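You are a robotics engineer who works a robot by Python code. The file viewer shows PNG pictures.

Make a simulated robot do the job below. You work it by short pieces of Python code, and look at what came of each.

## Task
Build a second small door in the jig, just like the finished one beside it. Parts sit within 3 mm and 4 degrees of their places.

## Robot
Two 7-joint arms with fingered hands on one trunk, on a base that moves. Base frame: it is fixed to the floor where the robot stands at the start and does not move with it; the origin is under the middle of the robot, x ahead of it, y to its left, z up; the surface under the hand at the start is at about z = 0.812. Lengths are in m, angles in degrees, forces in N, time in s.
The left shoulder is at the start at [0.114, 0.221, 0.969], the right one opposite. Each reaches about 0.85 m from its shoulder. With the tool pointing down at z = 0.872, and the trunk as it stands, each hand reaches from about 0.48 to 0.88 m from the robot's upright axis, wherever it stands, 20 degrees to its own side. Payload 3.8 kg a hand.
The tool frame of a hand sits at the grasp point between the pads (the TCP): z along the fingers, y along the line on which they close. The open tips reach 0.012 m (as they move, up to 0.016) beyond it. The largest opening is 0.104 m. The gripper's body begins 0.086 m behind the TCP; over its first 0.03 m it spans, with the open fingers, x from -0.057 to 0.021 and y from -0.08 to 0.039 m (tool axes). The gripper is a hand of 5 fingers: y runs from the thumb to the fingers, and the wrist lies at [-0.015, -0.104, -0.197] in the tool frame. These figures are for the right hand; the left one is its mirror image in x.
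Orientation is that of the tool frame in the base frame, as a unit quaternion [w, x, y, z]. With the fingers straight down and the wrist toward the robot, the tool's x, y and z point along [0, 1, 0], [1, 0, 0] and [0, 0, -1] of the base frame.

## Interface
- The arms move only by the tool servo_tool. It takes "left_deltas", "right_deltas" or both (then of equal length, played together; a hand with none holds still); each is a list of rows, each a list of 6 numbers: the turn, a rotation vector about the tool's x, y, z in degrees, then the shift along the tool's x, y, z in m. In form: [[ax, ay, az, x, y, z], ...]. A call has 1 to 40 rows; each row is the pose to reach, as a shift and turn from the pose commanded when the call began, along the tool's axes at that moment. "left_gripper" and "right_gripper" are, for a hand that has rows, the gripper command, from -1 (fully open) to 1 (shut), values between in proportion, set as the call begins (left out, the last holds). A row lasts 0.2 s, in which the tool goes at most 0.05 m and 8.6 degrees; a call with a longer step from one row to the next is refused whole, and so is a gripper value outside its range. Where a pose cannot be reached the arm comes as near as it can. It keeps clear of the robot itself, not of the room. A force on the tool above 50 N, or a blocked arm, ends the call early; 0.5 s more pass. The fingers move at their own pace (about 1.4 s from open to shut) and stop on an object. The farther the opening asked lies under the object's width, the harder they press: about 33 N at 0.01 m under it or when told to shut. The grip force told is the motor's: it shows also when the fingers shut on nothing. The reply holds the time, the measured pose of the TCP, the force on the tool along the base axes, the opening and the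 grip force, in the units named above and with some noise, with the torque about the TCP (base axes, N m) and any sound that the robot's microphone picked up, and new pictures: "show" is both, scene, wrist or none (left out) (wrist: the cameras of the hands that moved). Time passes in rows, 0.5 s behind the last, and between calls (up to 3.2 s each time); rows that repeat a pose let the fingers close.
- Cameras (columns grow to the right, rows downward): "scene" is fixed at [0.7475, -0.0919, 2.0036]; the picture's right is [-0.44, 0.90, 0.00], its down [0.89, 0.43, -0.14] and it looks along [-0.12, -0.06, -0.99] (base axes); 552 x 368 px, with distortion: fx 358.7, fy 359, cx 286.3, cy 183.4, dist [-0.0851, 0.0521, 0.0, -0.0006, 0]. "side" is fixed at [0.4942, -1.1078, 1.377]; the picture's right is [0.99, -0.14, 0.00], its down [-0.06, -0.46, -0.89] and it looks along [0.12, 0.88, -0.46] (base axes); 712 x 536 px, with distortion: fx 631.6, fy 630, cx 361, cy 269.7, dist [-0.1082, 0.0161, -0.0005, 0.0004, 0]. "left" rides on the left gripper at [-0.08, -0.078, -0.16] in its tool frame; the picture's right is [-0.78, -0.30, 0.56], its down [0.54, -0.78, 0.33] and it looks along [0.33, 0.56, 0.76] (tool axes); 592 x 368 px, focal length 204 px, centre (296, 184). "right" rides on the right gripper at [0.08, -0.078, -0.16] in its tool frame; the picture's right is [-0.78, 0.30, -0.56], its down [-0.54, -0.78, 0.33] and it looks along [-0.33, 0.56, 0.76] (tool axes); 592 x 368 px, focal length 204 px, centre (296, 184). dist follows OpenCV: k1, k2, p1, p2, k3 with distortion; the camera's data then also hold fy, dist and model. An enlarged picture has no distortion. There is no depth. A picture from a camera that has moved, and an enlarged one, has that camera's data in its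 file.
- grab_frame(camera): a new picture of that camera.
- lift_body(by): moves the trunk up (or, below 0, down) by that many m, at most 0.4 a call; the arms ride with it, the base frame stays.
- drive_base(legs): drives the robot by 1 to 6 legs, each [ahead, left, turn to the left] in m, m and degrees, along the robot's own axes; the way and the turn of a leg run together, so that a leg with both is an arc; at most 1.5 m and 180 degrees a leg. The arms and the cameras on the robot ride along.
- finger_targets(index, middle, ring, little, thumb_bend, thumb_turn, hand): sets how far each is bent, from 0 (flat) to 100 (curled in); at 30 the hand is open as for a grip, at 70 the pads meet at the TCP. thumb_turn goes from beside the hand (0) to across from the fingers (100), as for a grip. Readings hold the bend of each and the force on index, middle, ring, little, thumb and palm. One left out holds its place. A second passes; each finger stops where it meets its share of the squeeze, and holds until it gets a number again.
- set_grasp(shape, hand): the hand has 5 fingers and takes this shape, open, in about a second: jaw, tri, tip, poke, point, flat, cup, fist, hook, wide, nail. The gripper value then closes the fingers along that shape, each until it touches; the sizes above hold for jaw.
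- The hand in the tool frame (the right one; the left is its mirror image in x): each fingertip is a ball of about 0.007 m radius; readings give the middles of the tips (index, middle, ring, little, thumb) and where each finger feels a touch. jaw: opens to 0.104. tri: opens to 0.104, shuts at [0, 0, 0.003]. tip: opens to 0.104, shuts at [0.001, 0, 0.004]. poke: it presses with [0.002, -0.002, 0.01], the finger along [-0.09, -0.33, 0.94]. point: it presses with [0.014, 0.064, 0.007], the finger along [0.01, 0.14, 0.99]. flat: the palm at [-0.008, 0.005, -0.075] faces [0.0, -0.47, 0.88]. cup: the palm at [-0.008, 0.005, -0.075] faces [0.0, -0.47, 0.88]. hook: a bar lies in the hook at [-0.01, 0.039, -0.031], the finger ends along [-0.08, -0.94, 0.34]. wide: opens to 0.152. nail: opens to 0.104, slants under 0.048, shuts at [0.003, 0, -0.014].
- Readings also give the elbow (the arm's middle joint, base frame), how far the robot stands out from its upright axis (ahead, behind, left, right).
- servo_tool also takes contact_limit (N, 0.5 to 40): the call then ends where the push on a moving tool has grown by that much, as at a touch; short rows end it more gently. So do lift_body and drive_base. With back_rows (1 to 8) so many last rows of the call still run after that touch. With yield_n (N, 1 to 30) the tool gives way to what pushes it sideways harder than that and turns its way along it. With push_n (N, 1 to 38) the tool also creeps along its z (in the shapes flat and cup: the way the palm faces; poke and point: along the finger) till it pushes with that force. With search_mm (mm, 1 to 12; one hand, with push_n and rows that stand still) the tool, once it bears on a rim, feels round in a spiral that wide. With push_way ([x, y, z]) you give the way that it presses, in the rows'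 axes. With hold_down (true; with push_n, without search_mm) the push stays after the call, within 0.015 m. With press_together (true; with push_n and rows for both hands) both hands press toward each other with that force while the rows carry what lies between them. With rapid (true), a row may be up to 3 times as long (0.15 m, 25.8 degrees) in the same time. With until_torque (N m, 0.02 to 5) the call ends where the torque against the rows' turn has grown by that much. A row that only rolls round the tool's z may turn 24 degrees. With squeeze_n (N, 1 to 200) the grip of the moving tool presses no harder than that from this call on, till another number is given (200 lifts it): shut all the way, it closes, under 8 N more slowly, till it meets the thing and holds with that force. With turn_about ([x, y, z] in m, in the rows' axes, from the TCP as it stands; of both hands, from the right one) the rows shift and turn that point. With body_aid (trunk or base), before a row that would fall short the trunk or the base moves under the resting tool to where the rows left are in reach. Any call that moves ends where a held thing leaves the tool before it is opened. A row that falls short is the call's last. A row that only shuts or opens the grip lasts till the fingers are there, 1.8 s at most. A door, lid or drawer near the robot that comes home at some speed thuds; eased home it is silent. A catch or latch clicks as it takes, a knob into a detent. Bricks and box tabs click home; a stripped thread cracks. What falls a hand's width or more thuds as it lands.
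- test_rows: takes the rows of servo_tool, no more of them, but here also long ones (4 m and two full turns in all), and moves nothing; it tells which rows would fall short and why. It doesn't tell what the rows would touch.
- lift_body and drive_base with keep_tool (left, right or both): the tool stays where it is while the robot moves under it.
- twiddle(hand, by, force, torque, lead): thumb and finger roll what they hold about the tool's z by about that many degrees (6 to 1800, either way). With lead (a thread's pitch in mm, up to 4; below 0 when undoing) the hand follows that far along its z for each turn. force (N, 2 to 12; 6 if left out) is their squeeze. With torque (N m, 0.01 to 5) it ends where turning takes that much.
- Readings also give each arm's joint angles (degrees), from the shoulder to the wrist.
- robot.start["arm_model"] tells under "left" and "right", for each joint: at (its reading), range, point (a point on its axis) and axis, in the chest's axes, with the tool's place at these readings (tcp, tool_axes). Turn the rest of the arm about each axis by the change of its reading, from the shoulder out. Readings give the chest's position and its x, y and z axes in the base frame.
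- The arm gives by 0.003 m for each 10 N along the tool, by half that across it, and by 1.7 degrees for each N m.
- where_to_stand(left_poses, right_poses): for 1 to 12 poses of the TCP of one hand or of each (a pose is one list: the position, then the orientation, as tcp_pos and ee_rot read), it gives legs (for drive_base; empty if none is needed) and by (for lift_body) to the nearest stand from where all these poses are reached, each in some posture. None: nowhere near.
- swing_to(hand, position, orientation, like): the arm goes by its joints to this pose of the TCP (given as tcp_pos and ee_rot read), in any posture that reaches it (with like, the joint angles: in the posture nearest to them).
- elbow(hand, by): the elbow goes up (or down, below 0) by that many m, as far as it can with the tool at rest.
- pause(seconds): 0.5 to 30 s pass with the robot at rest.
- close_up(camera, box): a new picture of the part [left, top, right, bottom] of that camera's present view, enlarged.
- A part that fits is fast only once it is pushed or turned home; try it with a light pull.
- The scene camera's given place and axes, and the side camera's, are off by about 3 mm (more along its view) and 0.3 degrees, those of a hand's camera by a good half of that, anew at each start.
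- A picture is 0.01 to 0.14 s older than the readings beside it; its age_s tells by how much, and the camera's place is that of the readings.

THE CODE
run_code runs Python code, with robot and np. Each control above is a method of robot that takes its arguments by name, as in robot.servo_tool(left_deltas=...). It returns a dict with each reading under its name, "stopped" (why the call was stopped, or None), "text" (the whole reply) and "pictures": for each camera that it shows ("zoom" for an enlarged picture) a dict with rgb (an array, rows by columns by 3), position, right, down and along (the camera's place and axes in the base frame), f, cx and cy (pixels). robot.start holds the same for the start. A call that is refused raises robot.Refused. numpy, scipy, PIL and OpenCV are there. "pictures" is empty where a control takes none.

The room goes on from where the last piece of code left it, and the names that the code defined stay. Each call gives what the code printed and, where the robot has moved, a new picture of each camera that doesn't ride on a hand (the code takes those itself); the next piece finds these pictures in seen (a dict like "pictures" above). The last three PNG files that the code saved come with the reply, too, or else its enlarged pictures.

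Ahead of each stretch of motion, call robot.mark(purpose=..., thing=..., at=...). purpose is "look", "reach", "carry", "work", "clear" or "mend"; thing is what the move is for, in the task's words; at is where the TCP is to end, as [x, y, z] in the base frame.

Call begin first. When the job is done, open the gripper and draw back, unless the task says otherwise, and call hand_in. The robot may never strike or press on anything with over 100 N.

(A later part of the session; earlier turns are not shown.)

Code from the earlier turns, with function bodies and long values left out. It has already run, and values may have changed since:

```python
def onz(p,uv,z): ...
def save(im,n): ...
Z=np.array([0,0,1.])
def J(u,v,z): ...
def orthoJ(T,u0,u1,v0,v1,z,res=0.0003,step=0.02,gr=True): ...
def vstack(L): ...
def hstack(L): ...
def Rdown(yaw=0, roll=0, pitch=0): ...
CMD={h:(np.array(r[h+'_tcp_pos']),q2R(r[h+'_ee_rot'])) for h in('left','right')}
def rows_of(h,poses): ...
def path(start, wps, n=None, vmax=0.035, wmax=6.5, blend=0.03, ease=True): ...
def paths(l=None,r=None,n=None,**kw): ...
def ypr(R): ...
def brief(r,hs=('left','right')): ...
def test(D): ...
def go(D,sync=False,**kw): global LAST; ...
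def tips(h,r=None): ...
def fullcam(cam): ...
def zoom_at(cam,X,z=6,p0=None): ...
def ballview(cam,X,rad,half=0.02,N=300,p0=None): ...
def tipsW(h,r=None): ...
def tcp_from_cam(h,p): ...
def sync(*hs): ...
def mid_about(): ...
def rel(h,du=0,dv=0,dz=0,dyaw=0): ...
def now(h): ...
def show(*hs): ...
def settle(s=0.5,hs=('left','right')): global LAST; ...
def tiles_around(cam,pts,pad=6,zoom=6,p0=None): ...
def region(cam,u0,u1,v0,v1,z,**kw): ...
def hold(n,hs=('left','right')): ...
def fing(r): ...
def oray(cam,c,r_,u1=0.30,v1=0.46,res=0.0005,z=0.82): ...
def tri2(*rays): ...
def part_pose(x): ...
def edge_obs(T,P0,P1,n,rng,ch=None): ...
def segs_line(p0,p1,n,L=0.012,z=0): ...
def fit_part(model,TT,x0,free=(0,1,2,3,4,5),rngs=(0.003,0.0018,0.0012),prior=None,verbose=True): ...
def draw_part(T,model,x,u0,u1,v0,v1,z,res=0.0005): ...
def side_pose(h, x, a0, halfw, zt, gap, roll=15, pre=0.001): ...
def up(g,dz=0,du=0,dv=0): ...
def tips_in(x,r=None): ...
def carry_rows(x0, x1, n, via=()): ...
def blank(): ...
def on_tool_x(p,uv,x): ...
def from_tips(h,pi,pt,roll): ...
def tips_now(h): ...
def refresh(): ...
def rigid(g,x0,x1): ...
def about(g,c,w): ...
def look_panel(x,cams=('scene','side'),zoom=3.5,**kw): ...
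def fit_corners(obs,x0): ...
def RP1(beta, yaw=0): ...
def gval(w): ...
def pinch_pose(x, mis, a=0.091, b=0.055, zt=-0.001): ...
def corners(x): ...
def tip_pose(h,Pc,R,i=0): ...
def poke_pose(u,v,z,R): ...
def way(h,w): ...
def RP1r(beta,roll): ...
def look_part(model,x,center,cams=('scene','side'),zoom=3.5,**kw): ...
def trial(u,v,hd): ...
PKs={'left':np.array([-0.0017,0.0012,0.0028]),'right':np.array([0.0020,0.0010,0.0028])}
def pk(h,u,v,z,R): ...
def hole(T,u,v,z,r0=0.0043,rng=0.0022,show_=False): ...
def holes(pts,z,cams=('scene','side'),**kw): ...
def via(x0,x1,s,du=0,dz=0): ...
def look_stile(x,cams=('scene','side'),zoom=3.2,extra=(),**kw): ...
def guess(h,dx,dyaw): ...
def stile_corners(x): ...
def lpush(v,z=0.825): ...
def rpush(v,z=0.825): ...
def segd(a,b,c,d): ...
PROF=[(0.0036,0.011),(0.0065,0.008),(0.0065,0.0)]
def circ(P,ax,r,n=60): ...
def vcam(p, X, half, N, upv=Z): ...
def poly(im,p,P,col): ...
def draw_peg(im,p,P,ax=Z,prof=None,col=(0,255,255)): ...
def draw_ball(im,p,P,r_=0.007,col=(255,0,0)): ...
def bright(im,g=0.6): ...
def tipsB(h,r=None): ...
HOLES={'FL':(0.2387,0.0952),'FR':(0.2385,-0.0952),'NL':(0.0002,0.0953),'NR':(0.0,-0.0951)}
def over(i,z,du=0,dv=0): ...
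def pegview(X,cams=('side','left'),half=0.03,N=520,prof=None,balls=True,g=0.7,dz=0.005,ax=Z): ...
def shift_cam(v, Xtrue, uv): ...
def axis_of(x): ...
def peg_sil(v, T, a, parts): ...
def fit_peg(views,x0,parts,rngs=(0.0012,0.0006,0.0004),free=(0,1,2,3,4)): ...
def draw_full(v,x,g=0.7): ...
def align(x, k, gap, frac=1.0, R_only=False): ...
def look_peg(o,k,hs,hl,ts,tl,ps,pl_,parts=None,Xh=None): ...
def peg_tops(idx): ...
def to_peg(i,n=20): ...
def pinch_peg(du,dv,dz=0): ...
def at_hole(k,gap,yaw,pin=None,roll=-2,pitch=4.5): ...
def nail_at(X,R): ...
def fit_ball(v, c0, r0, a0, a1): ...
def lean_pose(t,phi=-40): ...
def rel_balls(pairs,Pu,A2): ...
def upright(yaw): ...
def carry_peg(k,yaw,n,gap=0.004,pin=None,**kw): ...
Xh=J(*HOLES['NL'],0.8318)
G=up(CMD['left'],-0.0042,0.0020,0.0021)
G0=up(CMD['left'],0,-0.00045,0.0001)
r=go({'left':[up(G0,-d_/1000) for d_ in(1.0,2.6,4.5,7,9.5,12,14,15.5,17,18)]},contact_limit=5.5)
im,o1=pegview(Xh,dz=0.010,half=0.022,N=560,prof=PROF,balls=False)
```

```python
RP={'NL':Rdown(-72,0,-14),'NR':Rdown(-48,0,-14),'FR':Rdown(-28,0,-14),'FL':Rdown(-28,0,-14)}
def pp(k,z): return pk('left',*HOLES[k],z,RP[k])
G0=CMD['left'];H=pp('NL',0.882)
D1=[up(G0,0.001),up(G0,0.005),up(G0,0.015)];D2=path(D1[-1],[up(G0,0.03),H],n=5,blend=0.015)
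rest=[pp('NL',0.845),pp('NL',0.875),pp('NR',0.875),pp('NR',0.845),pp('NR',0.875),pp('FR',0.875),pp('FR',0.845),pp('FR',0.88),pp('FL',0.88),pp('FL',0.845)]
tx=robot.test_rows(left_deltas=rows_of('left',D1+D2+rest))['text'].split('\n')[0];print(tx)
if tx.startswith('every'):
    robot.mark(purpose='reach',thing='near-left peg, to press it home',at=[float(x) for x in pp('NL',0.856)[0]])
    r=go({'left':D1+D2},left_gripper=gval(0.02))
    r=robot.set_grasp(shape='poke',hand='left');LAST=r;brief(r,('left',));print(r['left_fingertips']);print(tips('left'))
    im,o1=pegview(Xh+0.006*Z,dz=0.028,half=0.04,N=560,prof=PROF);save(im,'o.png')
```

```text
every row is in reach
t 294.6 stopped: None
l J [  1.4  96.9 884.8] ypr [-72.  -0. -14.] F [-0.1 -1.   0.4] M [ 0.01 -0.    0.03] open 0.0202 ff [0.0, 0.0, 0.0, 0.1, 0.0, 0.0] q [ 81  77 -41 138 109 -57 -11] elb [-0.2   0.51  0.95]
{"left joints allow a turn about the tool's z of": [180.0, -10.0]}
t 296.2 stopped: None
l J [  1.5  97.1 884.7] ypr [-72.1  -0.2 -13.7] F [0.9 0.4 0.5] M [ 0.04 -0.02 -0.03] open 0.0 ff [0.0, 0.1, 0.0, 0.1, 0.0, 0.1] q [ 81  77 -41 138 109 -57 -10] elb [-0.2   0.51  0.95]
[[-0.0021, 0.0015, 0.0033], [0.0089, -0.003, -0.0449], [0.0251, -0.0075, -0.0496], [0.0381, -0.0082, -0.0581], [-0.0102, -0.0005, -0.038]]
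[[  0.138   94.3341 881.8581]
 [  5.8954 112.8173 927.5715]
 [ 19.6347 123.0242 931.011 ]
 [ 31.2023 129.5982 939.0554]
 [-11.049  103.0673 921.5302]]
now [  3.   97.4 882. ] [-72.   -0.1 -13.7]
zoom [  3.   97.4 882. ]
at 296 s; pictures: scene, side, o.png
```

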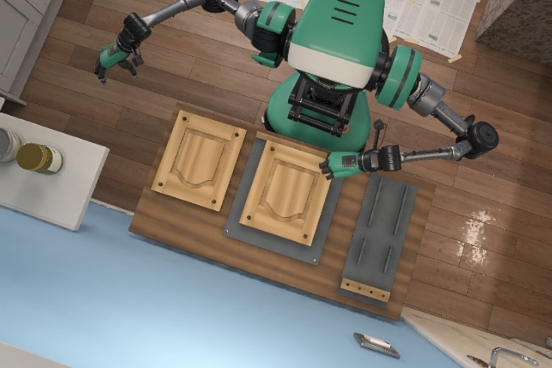

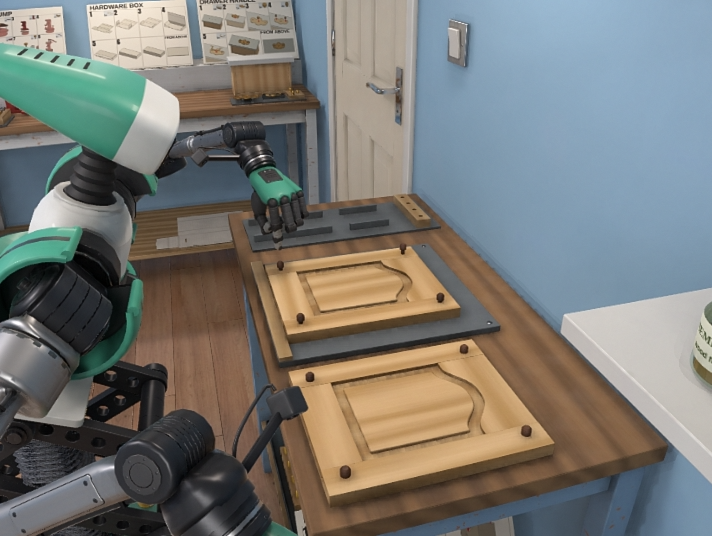

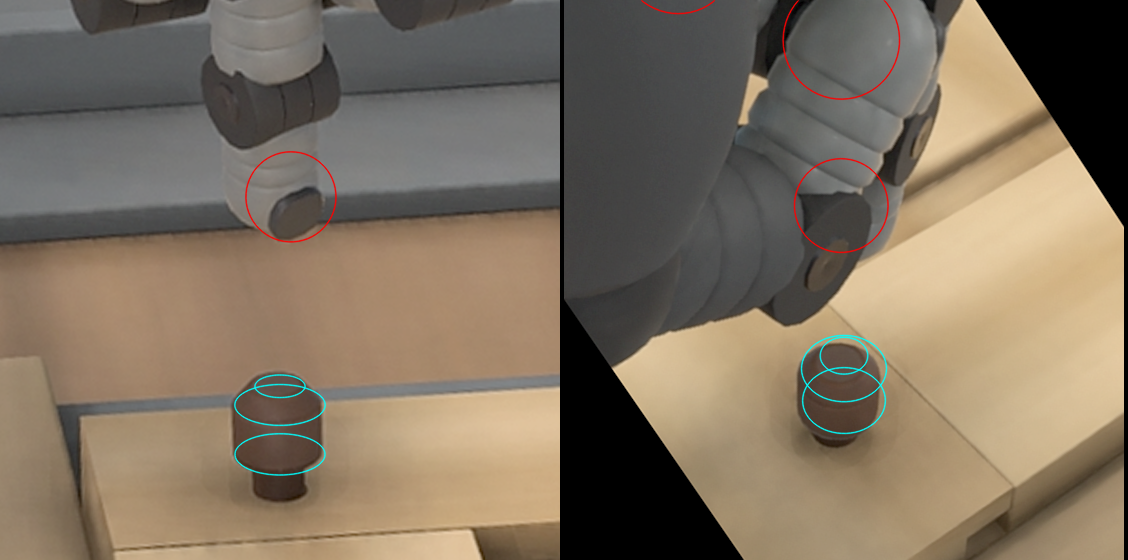

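```python
robot.mark(purpose='work',thing='near-left peg pressed home',at=[float(x) for x in pp('NL',0.849)[0]])
G=up(CMD['left'],-0.0235,0.0013,0.0003)
r=go(paths(l=[G],n=4))
r=go({'left':[CMD['left']]*6},push_n=20,push_way=way('left',-Z),sync=True)
print(r['text'][-250:]);print(r['left_fingertips'][0],tips('left')[0])
im,o1=pegview(Xh,dz=0.012,half=0.025,N=560,prof=PROF,balls=False);save(im,'o.png')
```

```text
t 297.4 stopped: None
l J [  1.8  97.2 859.8] ypr [-72.1  -0.2 -13.7] F [-0.4 -0.8 -0.1] M [-0.02  0.    0.  ] open 0.0 ff [0.1, 0.0, 0.0, 0.0, 0.1, 0.0] q [ 78  78 -43 139 106 -54 -12] elb [-0.21  0.51  0.94]
{"left joints allow a turn about the tool's z of": [190.0, -10.0]}
t 299.1 stopped: None
l J [  2.9  97.1 851.7] ypr [-72.    0.1 -14.4] F [ 0.8 -1.4 16.8] M [-0.1   0.03  0.03] open 0.0 ff [15.5, 0.1, 0.0, 0.0, 0.0, 0.0] q [ 76  79 -44 140 105 -52 -14] elb [-0.21  0.51  0.95]
{'left_mean force': [0.09, 0.31, 11.88], 'left_touch': [[-0.005, 0.0028, 0.0117], None, None, None, None], 'right_mean force': [0.14, 0.24, 0.09], "left joints allow a turn about the tool's z of": [190.0, -10.0], 'heard': 'snap'}
up): [-0.076, 0.38]
robot x, y, heading: [0.0842, -0.2004, 5.1]
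stands out: [0.477, 0.374, 0.575, 0.733]
chest position: [0.159, -0.1945, 0.9853]
chest axes: [[0.9272, 0.0822, -0.3653], [-0.0881, 0.9961, 0.0004], [0.3639, 0.0319, 0.9309]]
heard: snap
[-0.002, -0.0007, 0.0027] [  0.9718  96.5112 848.9069]
now [  4.8  96.  849.9] [-72.    0.1 -14.3]
zoom [  4.8  96.  849.9]
at 299 s; pictures: scene, side, o.png
```

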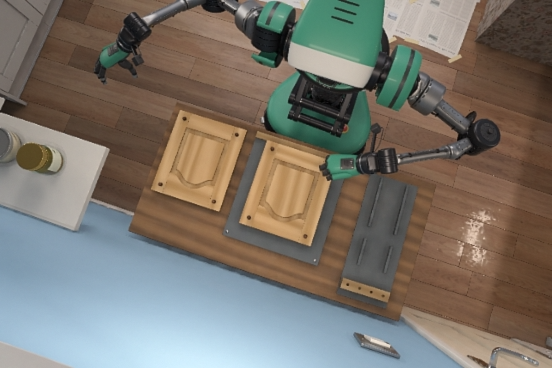

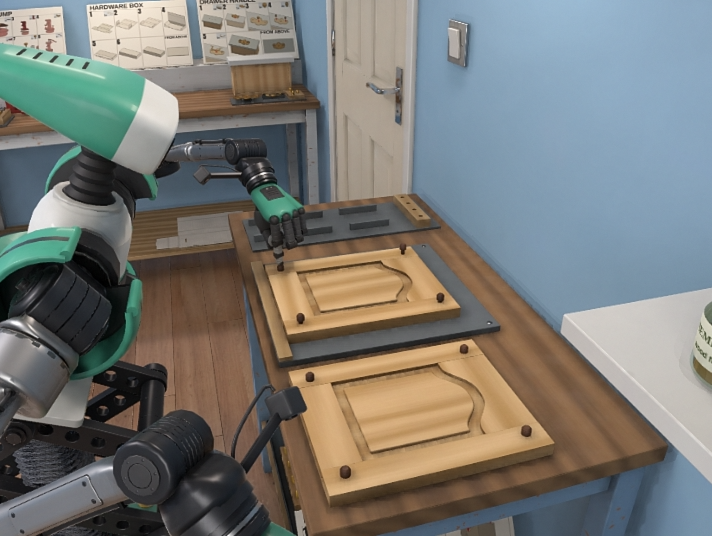

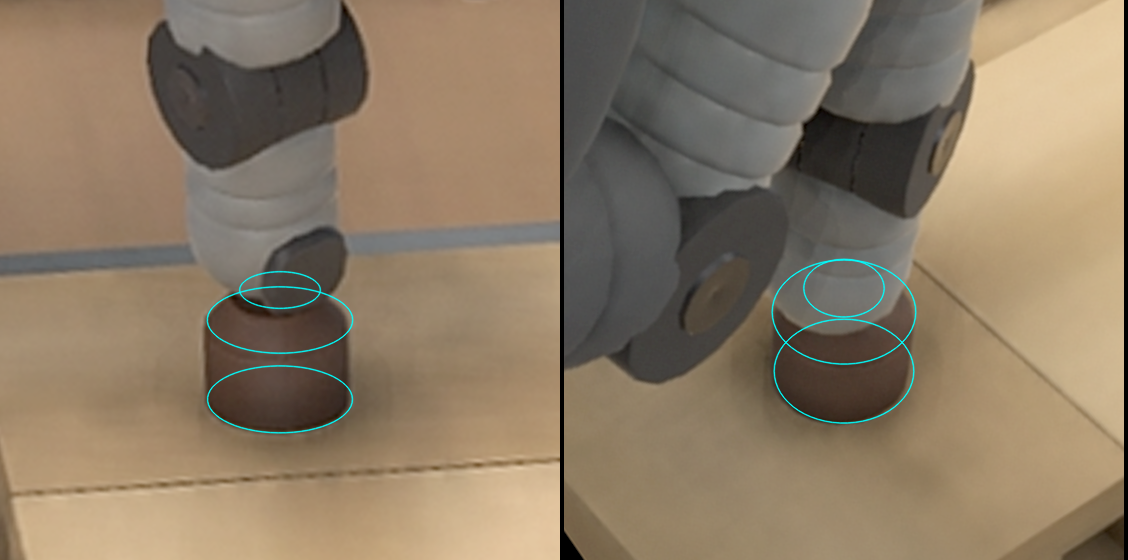

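```python
def to_press(k,z=0.8615,n=10,du=0.0015,dv=-0.0005):
    G0=CMD['left'];G=up(pp(k,z),0,du,dv);d=G[0]-G0[0];d[2]=0;d/=np.linalg.norm(d)
    top=max(G[0][2],G0[0][2])+0.016
    a=(np.r_[G0[0][:2],top],G0[1]);b=(np.r_[(G[0]-0.008*d)[:2],top],G[1])
    D=paths(l=[a,b,G],n=n,blend=0.015)
    robot.mark(purpose='reach',thing={'NR':'near-right','FR':'far-right','FL':'far-left'}[k]+' peg, to press it home',at=[float(x) for x in G[0]])
    r=go(D);print(tips('left')[0]);return r
def press_view(k,proud):
    Xh=J(*HOLES[k],0.8318)
    im,o=pegview(Xh+proud*Z,dz=0.014,half=0.022,N=560,prof=PROF);save(im,'o.png');return o
r=to_press('NR');o1=press_view('NR',0.006)
```

```text
t 301.6 stopped: None
l J [  0.6 -92.4 856.5] ypr [-48.1  -0.1 -13.8] F [-0.7  1.   4.7] M [-0.02  0.01  0.  ] open 0.0 ff [5.1, 0.0, 0.0, 0.1, 0.0, 0.0] q [ 96  28 -67 134  48 -81  54] elb [-0.03  0.33  0.91]
{'left_touch': [[-0.0051, 0.0031, 0.0106], None, None, None, None], "left joints allow a turn about the tool's z of": [220.0, -110.0]}
[ -1.3113 -93.6774 853.9571]
now [  2.4 -92.8 855.3] [-48.1   0.1 -13.7]
zoom [  2.4 -92.8 855.3]
at 302 s; pictures: scene, side, o.png
```

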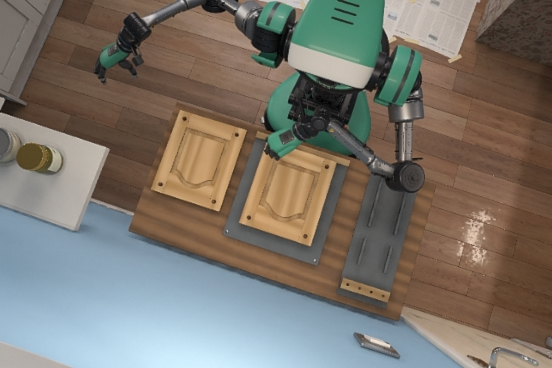

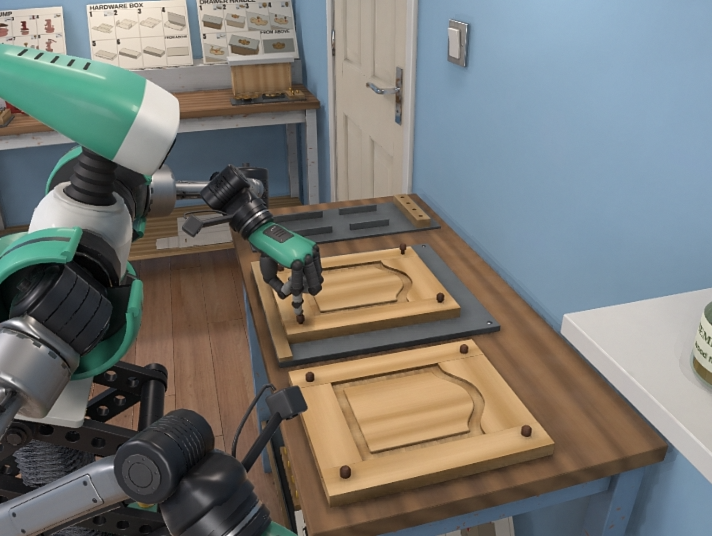

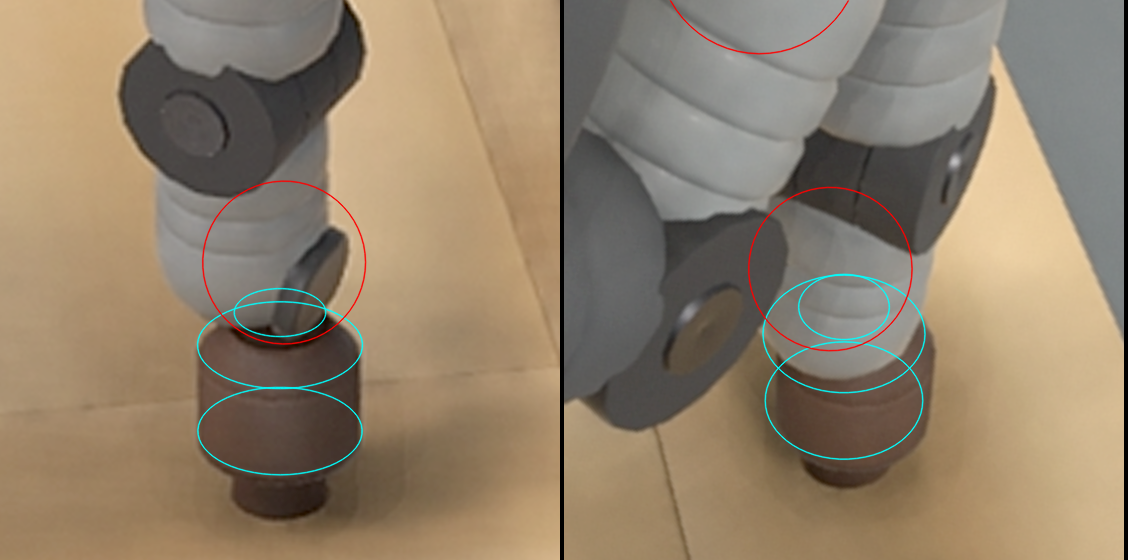

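```python
robot.mark(purpose='work',thing='near-right peg pressed home',at=[float(x) for x in pp('NR',0.849)[0]])
G=up(CMD['left'],0,0.0015,-0.0005)
r=go({'left':[G]*6},push_n=20,push_way=way('left',-Z),sync=True)
print(r.get('heard'),r['left_fingertips'][0],tips('left')[0])
o1=press_view('NR',0.0)
```

```text
t 303.2 stopped: None
l J [  1.  -92.9 850.7] ypr [-48.2  -0.2 -14.5] F [-2.5  1.7 17.6] M [-0.13  0.03 -0.03] open 0.0 ff [16.4, 0.1, 0.0, 0.0, 0.0, 0.0] q [ 95  28 -68 135  47 -80  54] elb [-0.03  0.33  0.9 ]
{'left_mean force': [-1.12, 1.48, 14.54], 'left_touch': [[-0.0049, 0.0034, 0.0099], None, None, None, None], 'right_mean force': [-0.22, -0.33, -0.01], "left joints allow a turn about the tool's z of": [220.0, -110.0], 'heard': 'snap'}
snap [-0.0021, 0.0004, 0.0026] [  0.1495 -95.1089 848.2908]
now [  3.6 -93.2 850.2] [-48.1  -0.1 -14.2]
zoom [  3.6 -93.2 850.2]
at 303 s; pictures: scene, side, o.png
```

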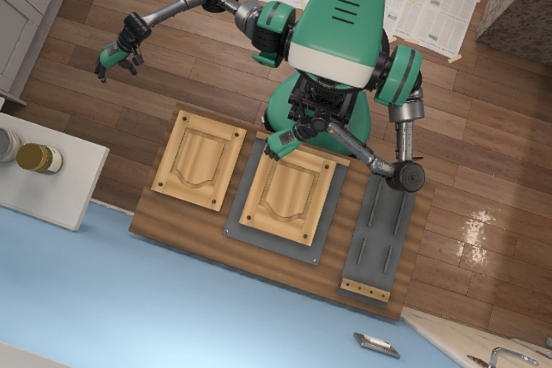

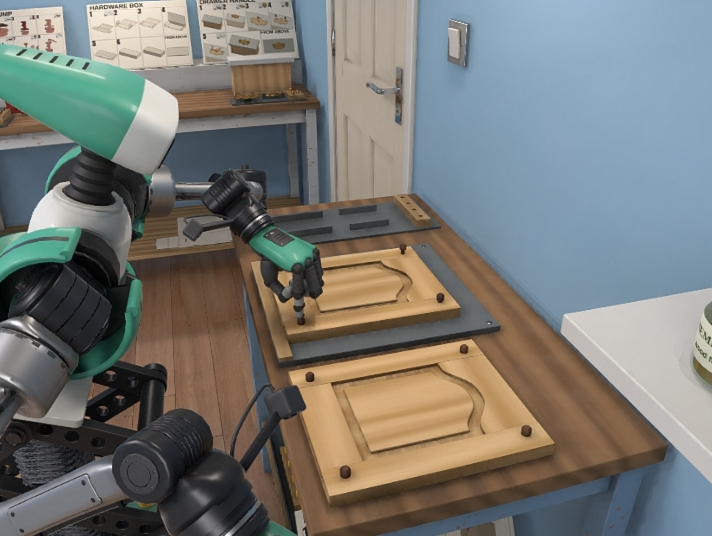

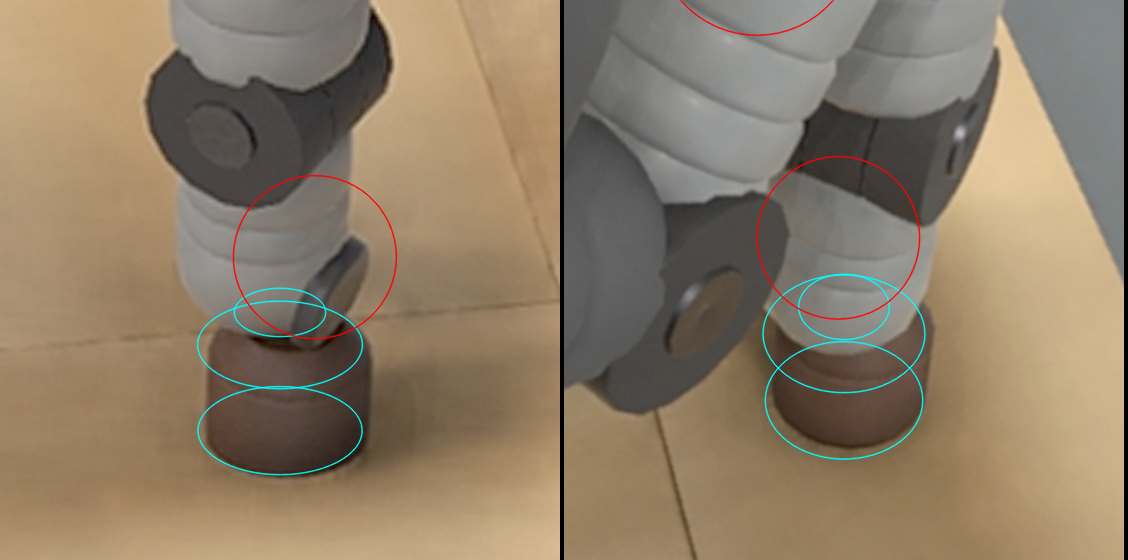

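```python
CMD['left']=up(CMD['left'],-0.0075)
def to_press(k,z=0.8615,n=10,du=0.0015,dv=-0.0005):
    G0=CMD['left'];G=up(pp(k,z),0,du,dv);d=G[0]-G0[0];d[2]=0;d/=np.linalg.norm(d)
    top=G[0][2]+0.014
    a=(np.r_[G0[0][:2],top],G0[1]);b=(np.r_[(G[0]-0.008*d)[:2],top],G[1])
    D=paths(l=[a,b,G],n=n,blend=0.012)
    robot.mark(purpose='reach',thing={'NR':'near-right','FR':'far-right','FL':'far-left'}[k]+' peg, to press it home',at=[float(x) for x in G[0]])
    r=go(D);print(tips('left')[0]);return r
r=to_press('FR',z=0.860,n=12,du=0.001,dv=0);o1=press_view('FR',0.005)
```

```text
t 306.0 stopped: None
l J [240.1 -89.7 858.6] ypr [-27.9   0.6 -13.2] F [-0.2  0.4  0.3] M [-0.03 -0.02  0.03] open 0.0 ff [0.0, 0.0, 0.0, 0.0, 0.1, 0.0] q [100  17 -67  90  44 -72  43] elb [-0.01  0.28  0.93]
{"left joints allow a turn about the tool's z of": [100.0, -100.0]}
[239.9475 -91.9438 856.1379]
now [240.6 -90.7 858. ] [-28.    0.6 -13.2]
zoom [240.6 -90.7 858. ]
at 306 s; pictures: scene, side, o.png
```

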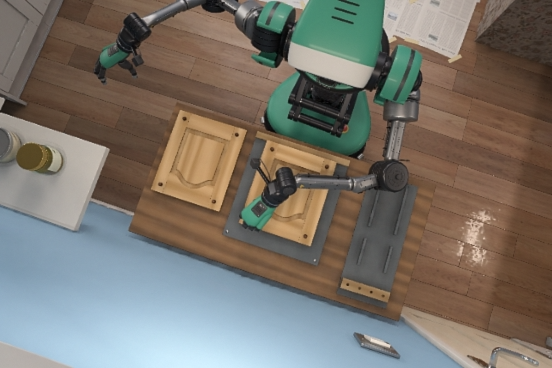

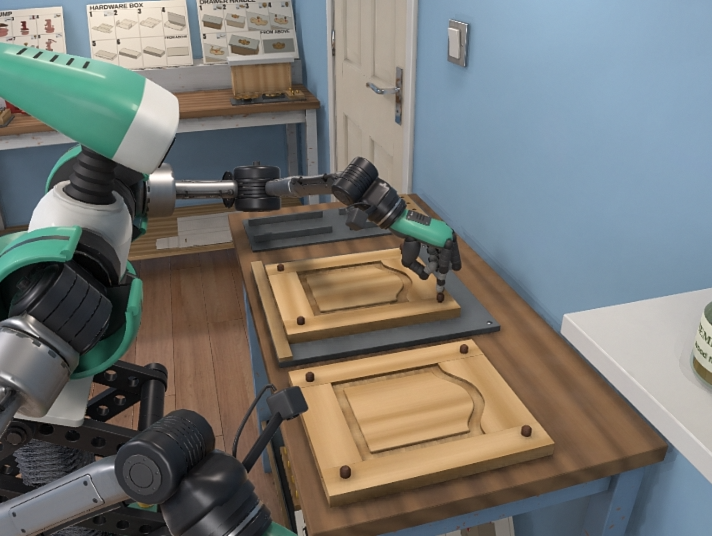

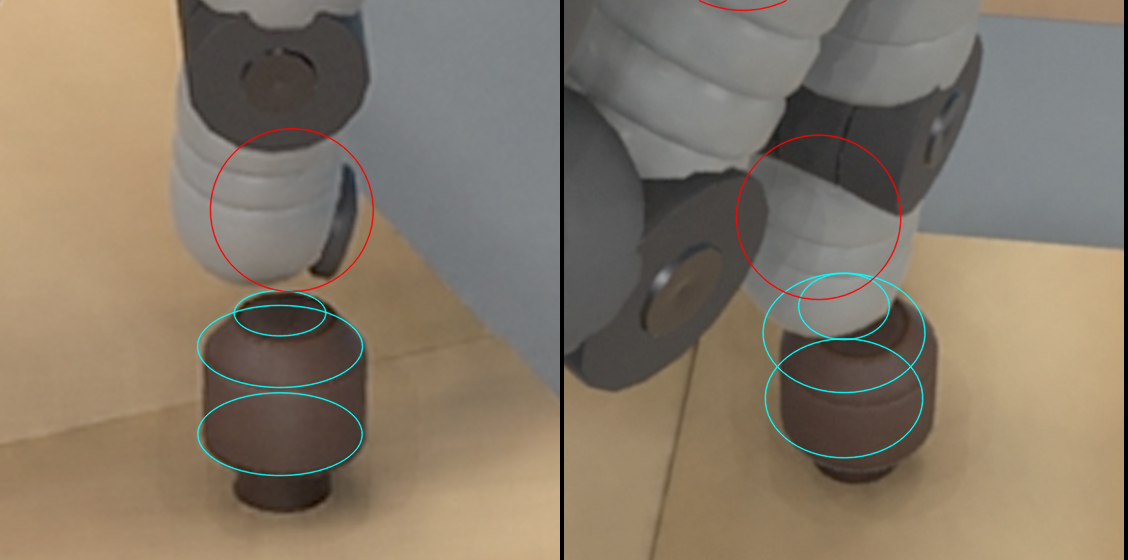

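```python
robot.mark(purpose='work',thing='far-right peg pressed home',at=[float(x) for x in pp('FR',0.849)[0]])
G=up(CMD['left'],0,0.0015,-0.0017)
r=go({'left':[up(G,0.002)]+[G]*6},push_n=20,push_way=way('left',-Z),sync=True)
print(r.get('heard'),r['left_fingertips'][0],tips('left')[0])
o1=press_view('FR',0.0)
```

```text
t 307.9 stopped: None
l J [240.9 -92.7 849. ] ypr [-27.9   0.5 -14.4] F [ 0.3  0.4 18. ] M [-0.07 -0.08  0.03] open 0.0 ff [18.7, 0.0, 0.1, 0.1, 0.0, 0.0] q [ 98  17 -68  90  42 -70  44] elb [-0.01  0.28  0.92]
{'left_mean force': [1.0, 0.19, 14.73], 'left_touch': [[-0.0024, 0.0017, 0.0093], None, None, None, None], 'right_mean force': [-0.07, -0.07, 0.05], "left joints allow a turn about the tool's z of": [100.0, -100.0], 'heard': 'snap'}
snap [-0.0023, 0.001, 0.0026] [241.3001 -95.473  846.7103]
now [240.2 -93.  847.6] [-27.9   0.5 -14.3]
zoom [240.2 -93.  847.6]
at 308 s; pictures: scene, side, o.png
```

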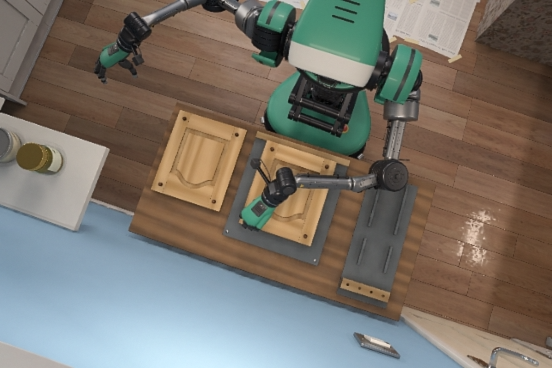

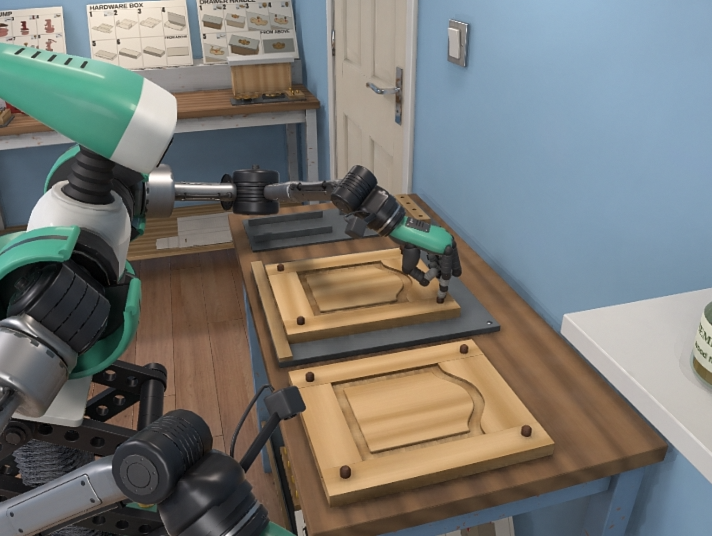

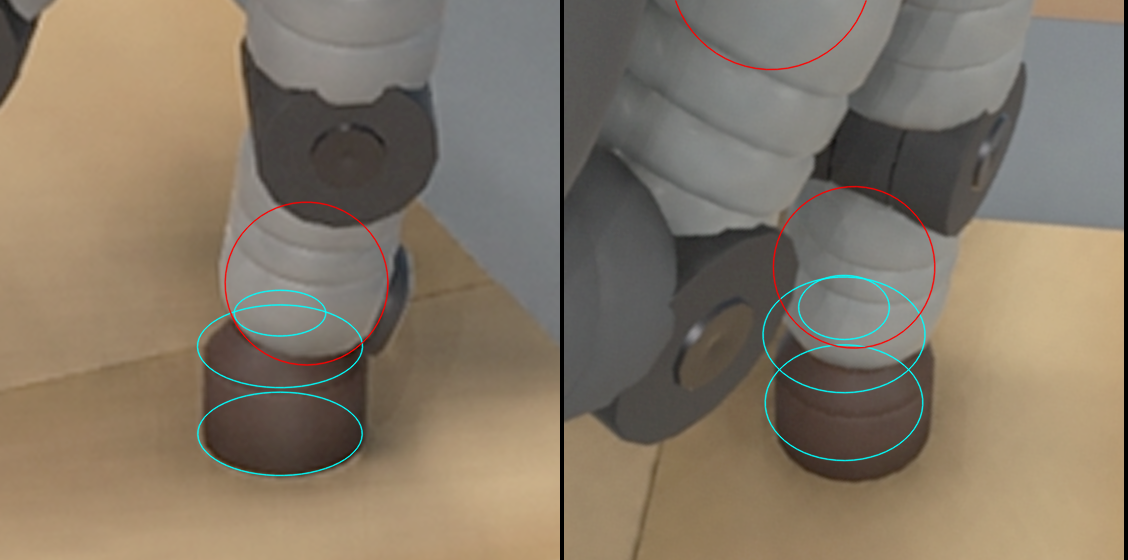

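```python
CMD['left']=up(CMD['left'],-0.010)
HOLES['FL']=(0.2392,0.0953)
r=to_press('FL',z=0.8665,n=11,du=0.0012,dv=-0.001);o1=press_view('FL',0.0106)
```

```text
t 310.8 stopped: None
l J [240.4  95.5 867.8] ypr [-27.9   0.2 -12.7] F [-0.3  0.6  0.3] M [-0.    0.04  0.02] open 0.0 ff [0.1, 0.0, 0.0, 0.0, 0.0, 0.0] q [ 93  46 -57 106  59 -68  29] elb [-0.07  0.42  0.92]
{"left joints allow a turn about the tool's z of": [130.0, -170.0]}
[240.1119  91.6608 865.5646]
now [239.8  96.7 867.6] [-27.9   0.3 -12.5]
zoom [239.8  96.7 867.6]
at 311 s; pictures: scene, side, o.png
```

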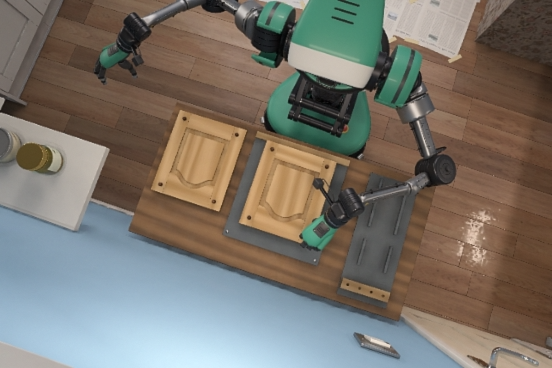

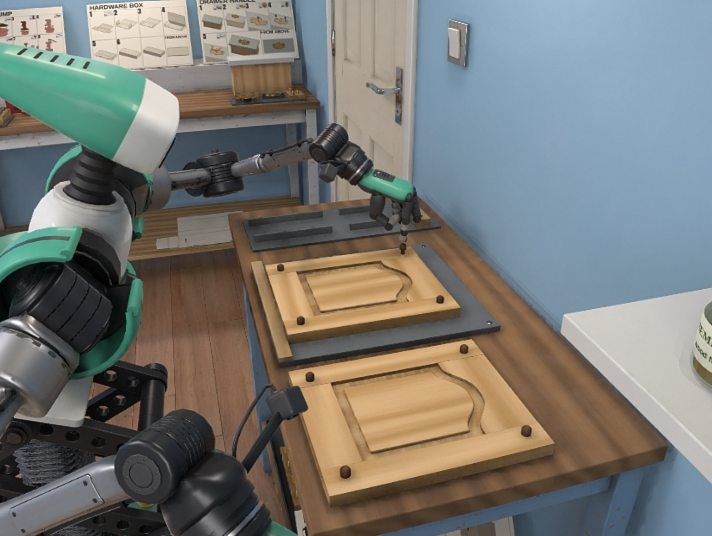

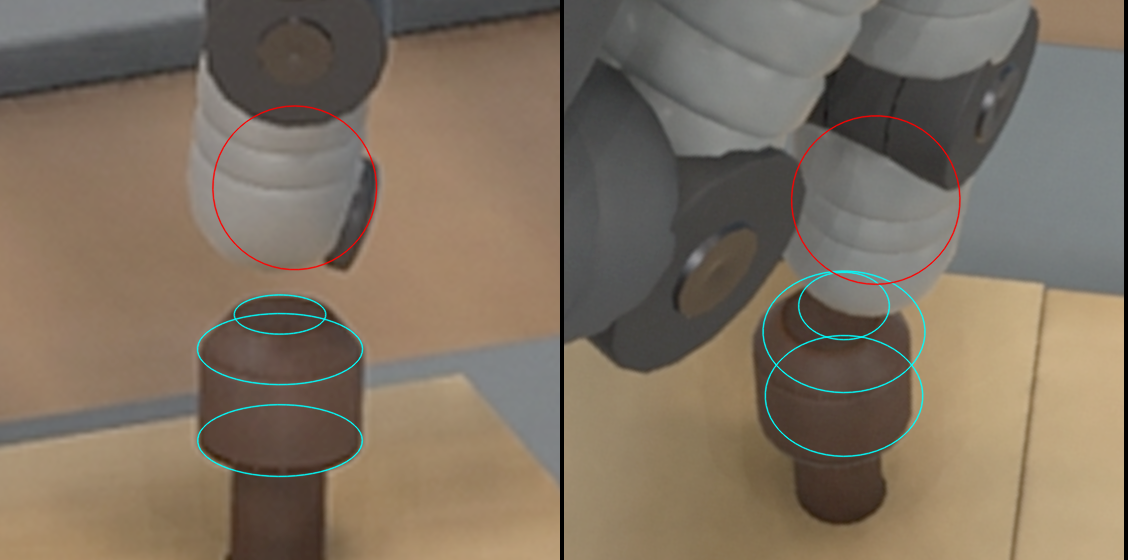

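```python
G=up(CMD['left'],-0.0035,0.0011,0.0040)
r=go(paths(l=[G],n=2))
o1=press_view('FL',0.0106)
```

```text
t 311.7 stopped: None
l J [240.4 100.2 865.4] ypr [-27.9   0.2 -12.7] F [ 0.7  0.5 -0.9] M [-0.03 -0.02  0.01] open 0.0 ff [0.1, 0.0, 0.1, 0.1, 0.0, 0.0] q [ 93  47 -56 106  59 -68  28] elb [-0.08  0.42  0.92]
{"left joints allow a turn about the tool's z of": [130.0, -170.0]}
now [242.4 101.6 864.8] [-27.9   0.3 -12.5]
zoom [242.4 101.6 864.8]
at 312 s; pictures: scene, side, o.png
```

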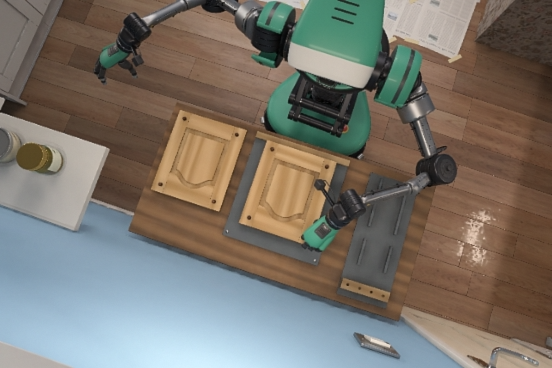

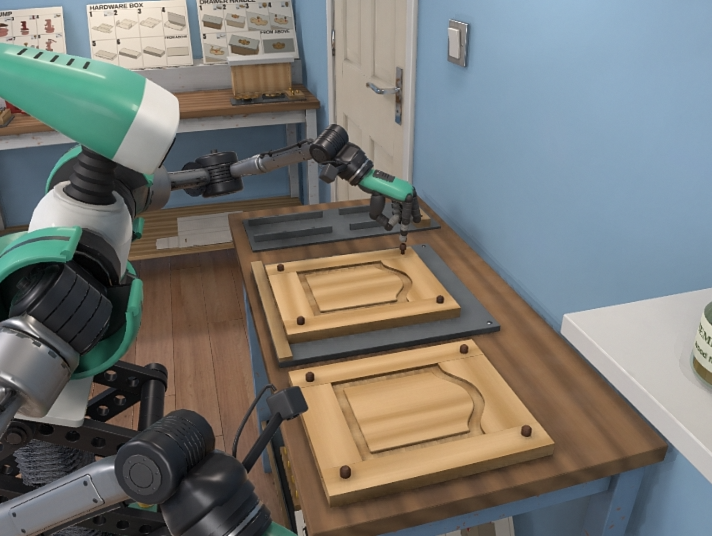

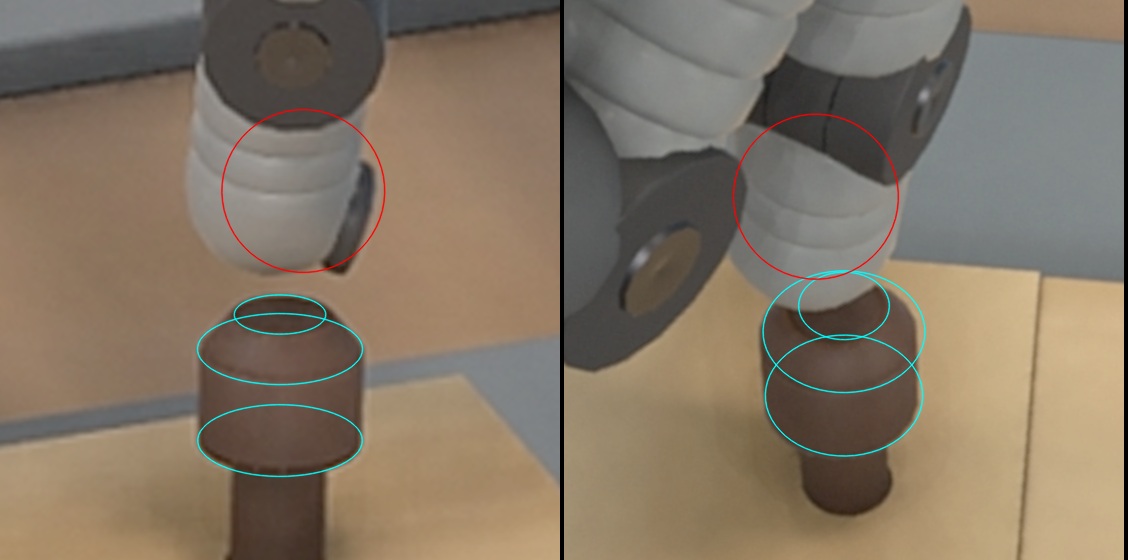

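```python
robot.mark(purpose='work',thing='far-left peg pressed home',at=[float(x) for x in pp('FL',0.849)[0]])
G=up(CMD['left'],0,-0.0001,-0.0016)
r=go({'left':[G]*8},push_n=20,push_way=way('left',-Z),sync=True)
print(r.get('heard'),r['left_fingertips'][0],tips('left')[0])
o1=press_view('FL',0.0)
```

```text
t 313.6 stopped: None
l J [239.7  98.6 851.2] ypr [-27.9   0.1 -13.7] F [-0.1 -0.8 16.8] M [-0.1  -0.06  0.01] open 0.0 ff [16.5, 0.0, 0.0, 0.1, 0.0, 0.0] q [ 90  48 -57 107  57 -65  29] elb [-0.08  0.42  0.91]
{'left_mean force': [0.11, -0.7, 11.04], 'left_touch': [[-0.0032, 0.0042, 0.0112], None, None, None, None], 'right_mean force': [-0.07, -0.12, -0.06], "left joints allow a turn about the tool's z of": [170.0, -160.0], 'heard': 'snap'}
snap [-0.0015, 0.001, 0.0031] [240.5261  96.462  848.4217]
now [239.7  99.4 850.9] [-27.9   0.2 -13.7]
zoom [239.7  99.4 850.9]
at 314 s; pictures: scene, side, o.png
```

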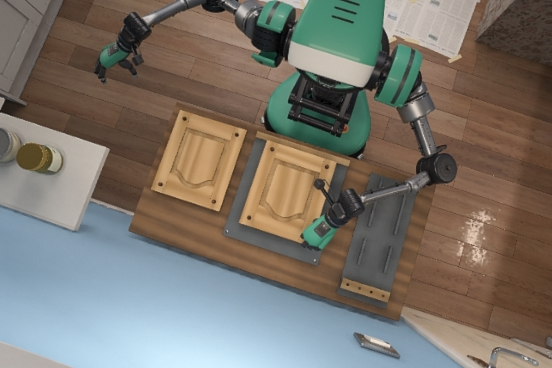

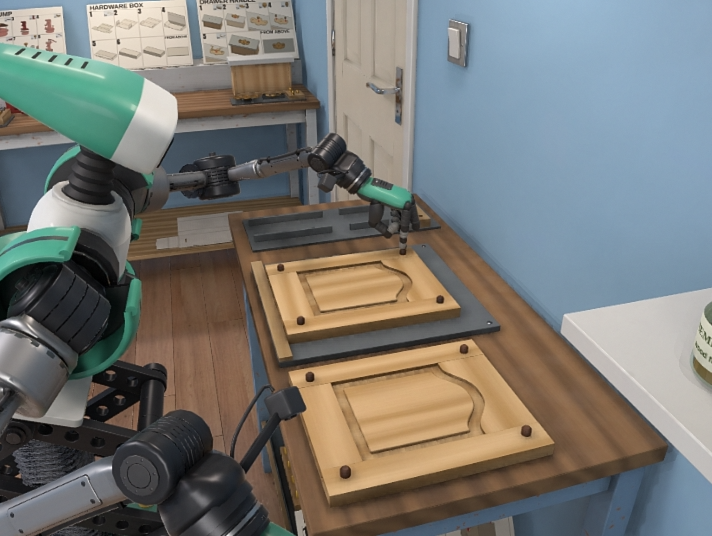

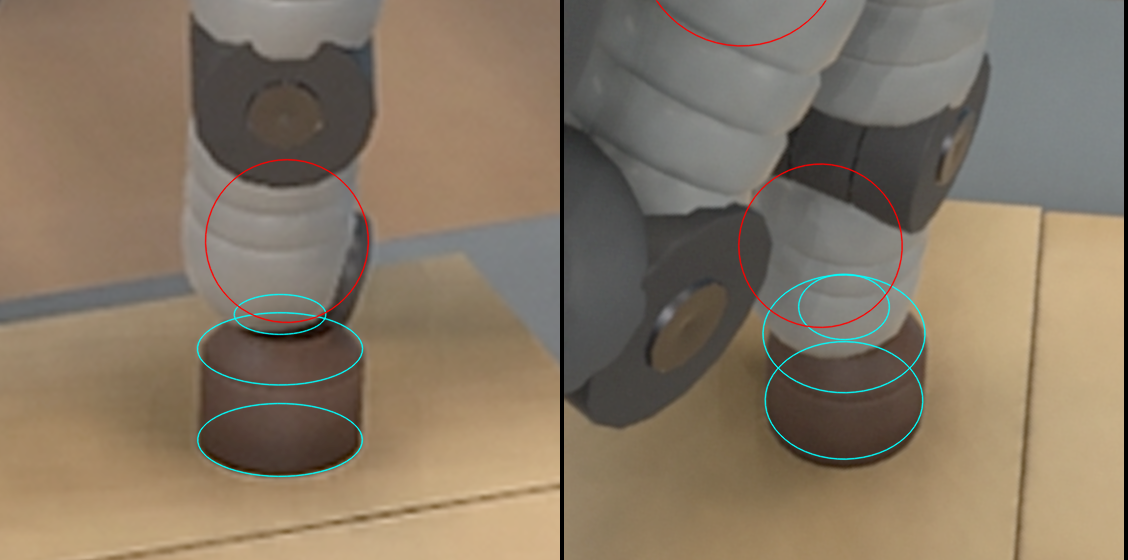

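```python
CMD['left']=up(CMD['left'],-0.008);G0=CMD['left']
E=(J(0.19,0.29,0.96),Rdown(-15,0,-6))
D=paths(l=[up(G0,0.05),E],n=9,blend=0.025);test(D)
robot.mark(purpose='clear',thing='hand back from the finished door',at=[float(x) for x in E[0]])
r=go(D)
r=robot.set_grasp(shape='jaw',hand='left');LAST=r;brief(r)
T=region('scene',-0.06,0.30,-0.47,0.17,0.826)
save(orthoJ(T,-0.07,0.33,-0.48,0.18,0.8318,res=0.00055,gr=False),'o.png')
ims=[]
for (u,v,z) in [(*HOLES[k],0.8318) for k in('NL','FL','NR','FR')]:
    X=J(u,v,z);p=zoom_at('side',X);v_=vcam(p,X+0.005*Z,0.016,280);a=bright(v_['rgb'],0.7);ims.append(a)
p0=fullcam('side');im2=[]
for uv in[(310,381),(464,353),(345,478),(526,437)]:
    X=onz(p0,uv,0.820);p=zoom_at('side',X);v_=vcam(p,X+0.005*Z,0.016,280);im2.append(bright(v_['rgb'],0.7))
save(vstack([hstack(ims),hstack(im2)]),'o2.png')
```

```text
every row is in reach
left fingertips at the last pose, as now bent (base frame): [[0.655, 0.152, 0.955], [0.647, 0.164, 1.004], [0.645, 0.18, 1.012], [0.644, 0.192, 1.019], [0.646, 0.149, 0.998]]
t 316.1 stopped: None
l J [194.8 289.3 958.8] ypr [-15.    0.2  -5.1] F [ 1.3  1.  -0.5] M [-0.03  0.    0.03] open 0.0 ff [0.0, 0.1, 0.0, 0.0, 0.1, 0.0] q [ 99  67 -45 104  78 -85  20] elb [-0.15  0.49  0.96]
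{"left joints allow a turn about the tool's z of": [100.0, -150.0]}
t 317.0 stopped: None
l J [195.  289.  958.5] ypr [-15.2   0.2  -5.1] F [ 0.1 -0.2 -0.2] M [-0.03  0.01  0.01] open 0.0967 ff [0.0, 0.0, 0.1, 0.0, 0.0, 0.1] q [ 99  67 -45 104  78 -85  20] elb [-0.15  0.49  0.96]
r J [ -64.2 -661.1  871.8] ypr [-55.1  10.  -12. ] F [-0.4 -0.6  0.3] M [-0.01 -0.04  0.01] open 0.0818 ff [0.0, 0.0, 0.1, 0.1, 0.0, 0.0] q [ 148  126  -96  114 -124   75 -141] elb [-0.45 -0.45  0.88]
at 323 s; pictures: scene, side, o.png, o2.png
```

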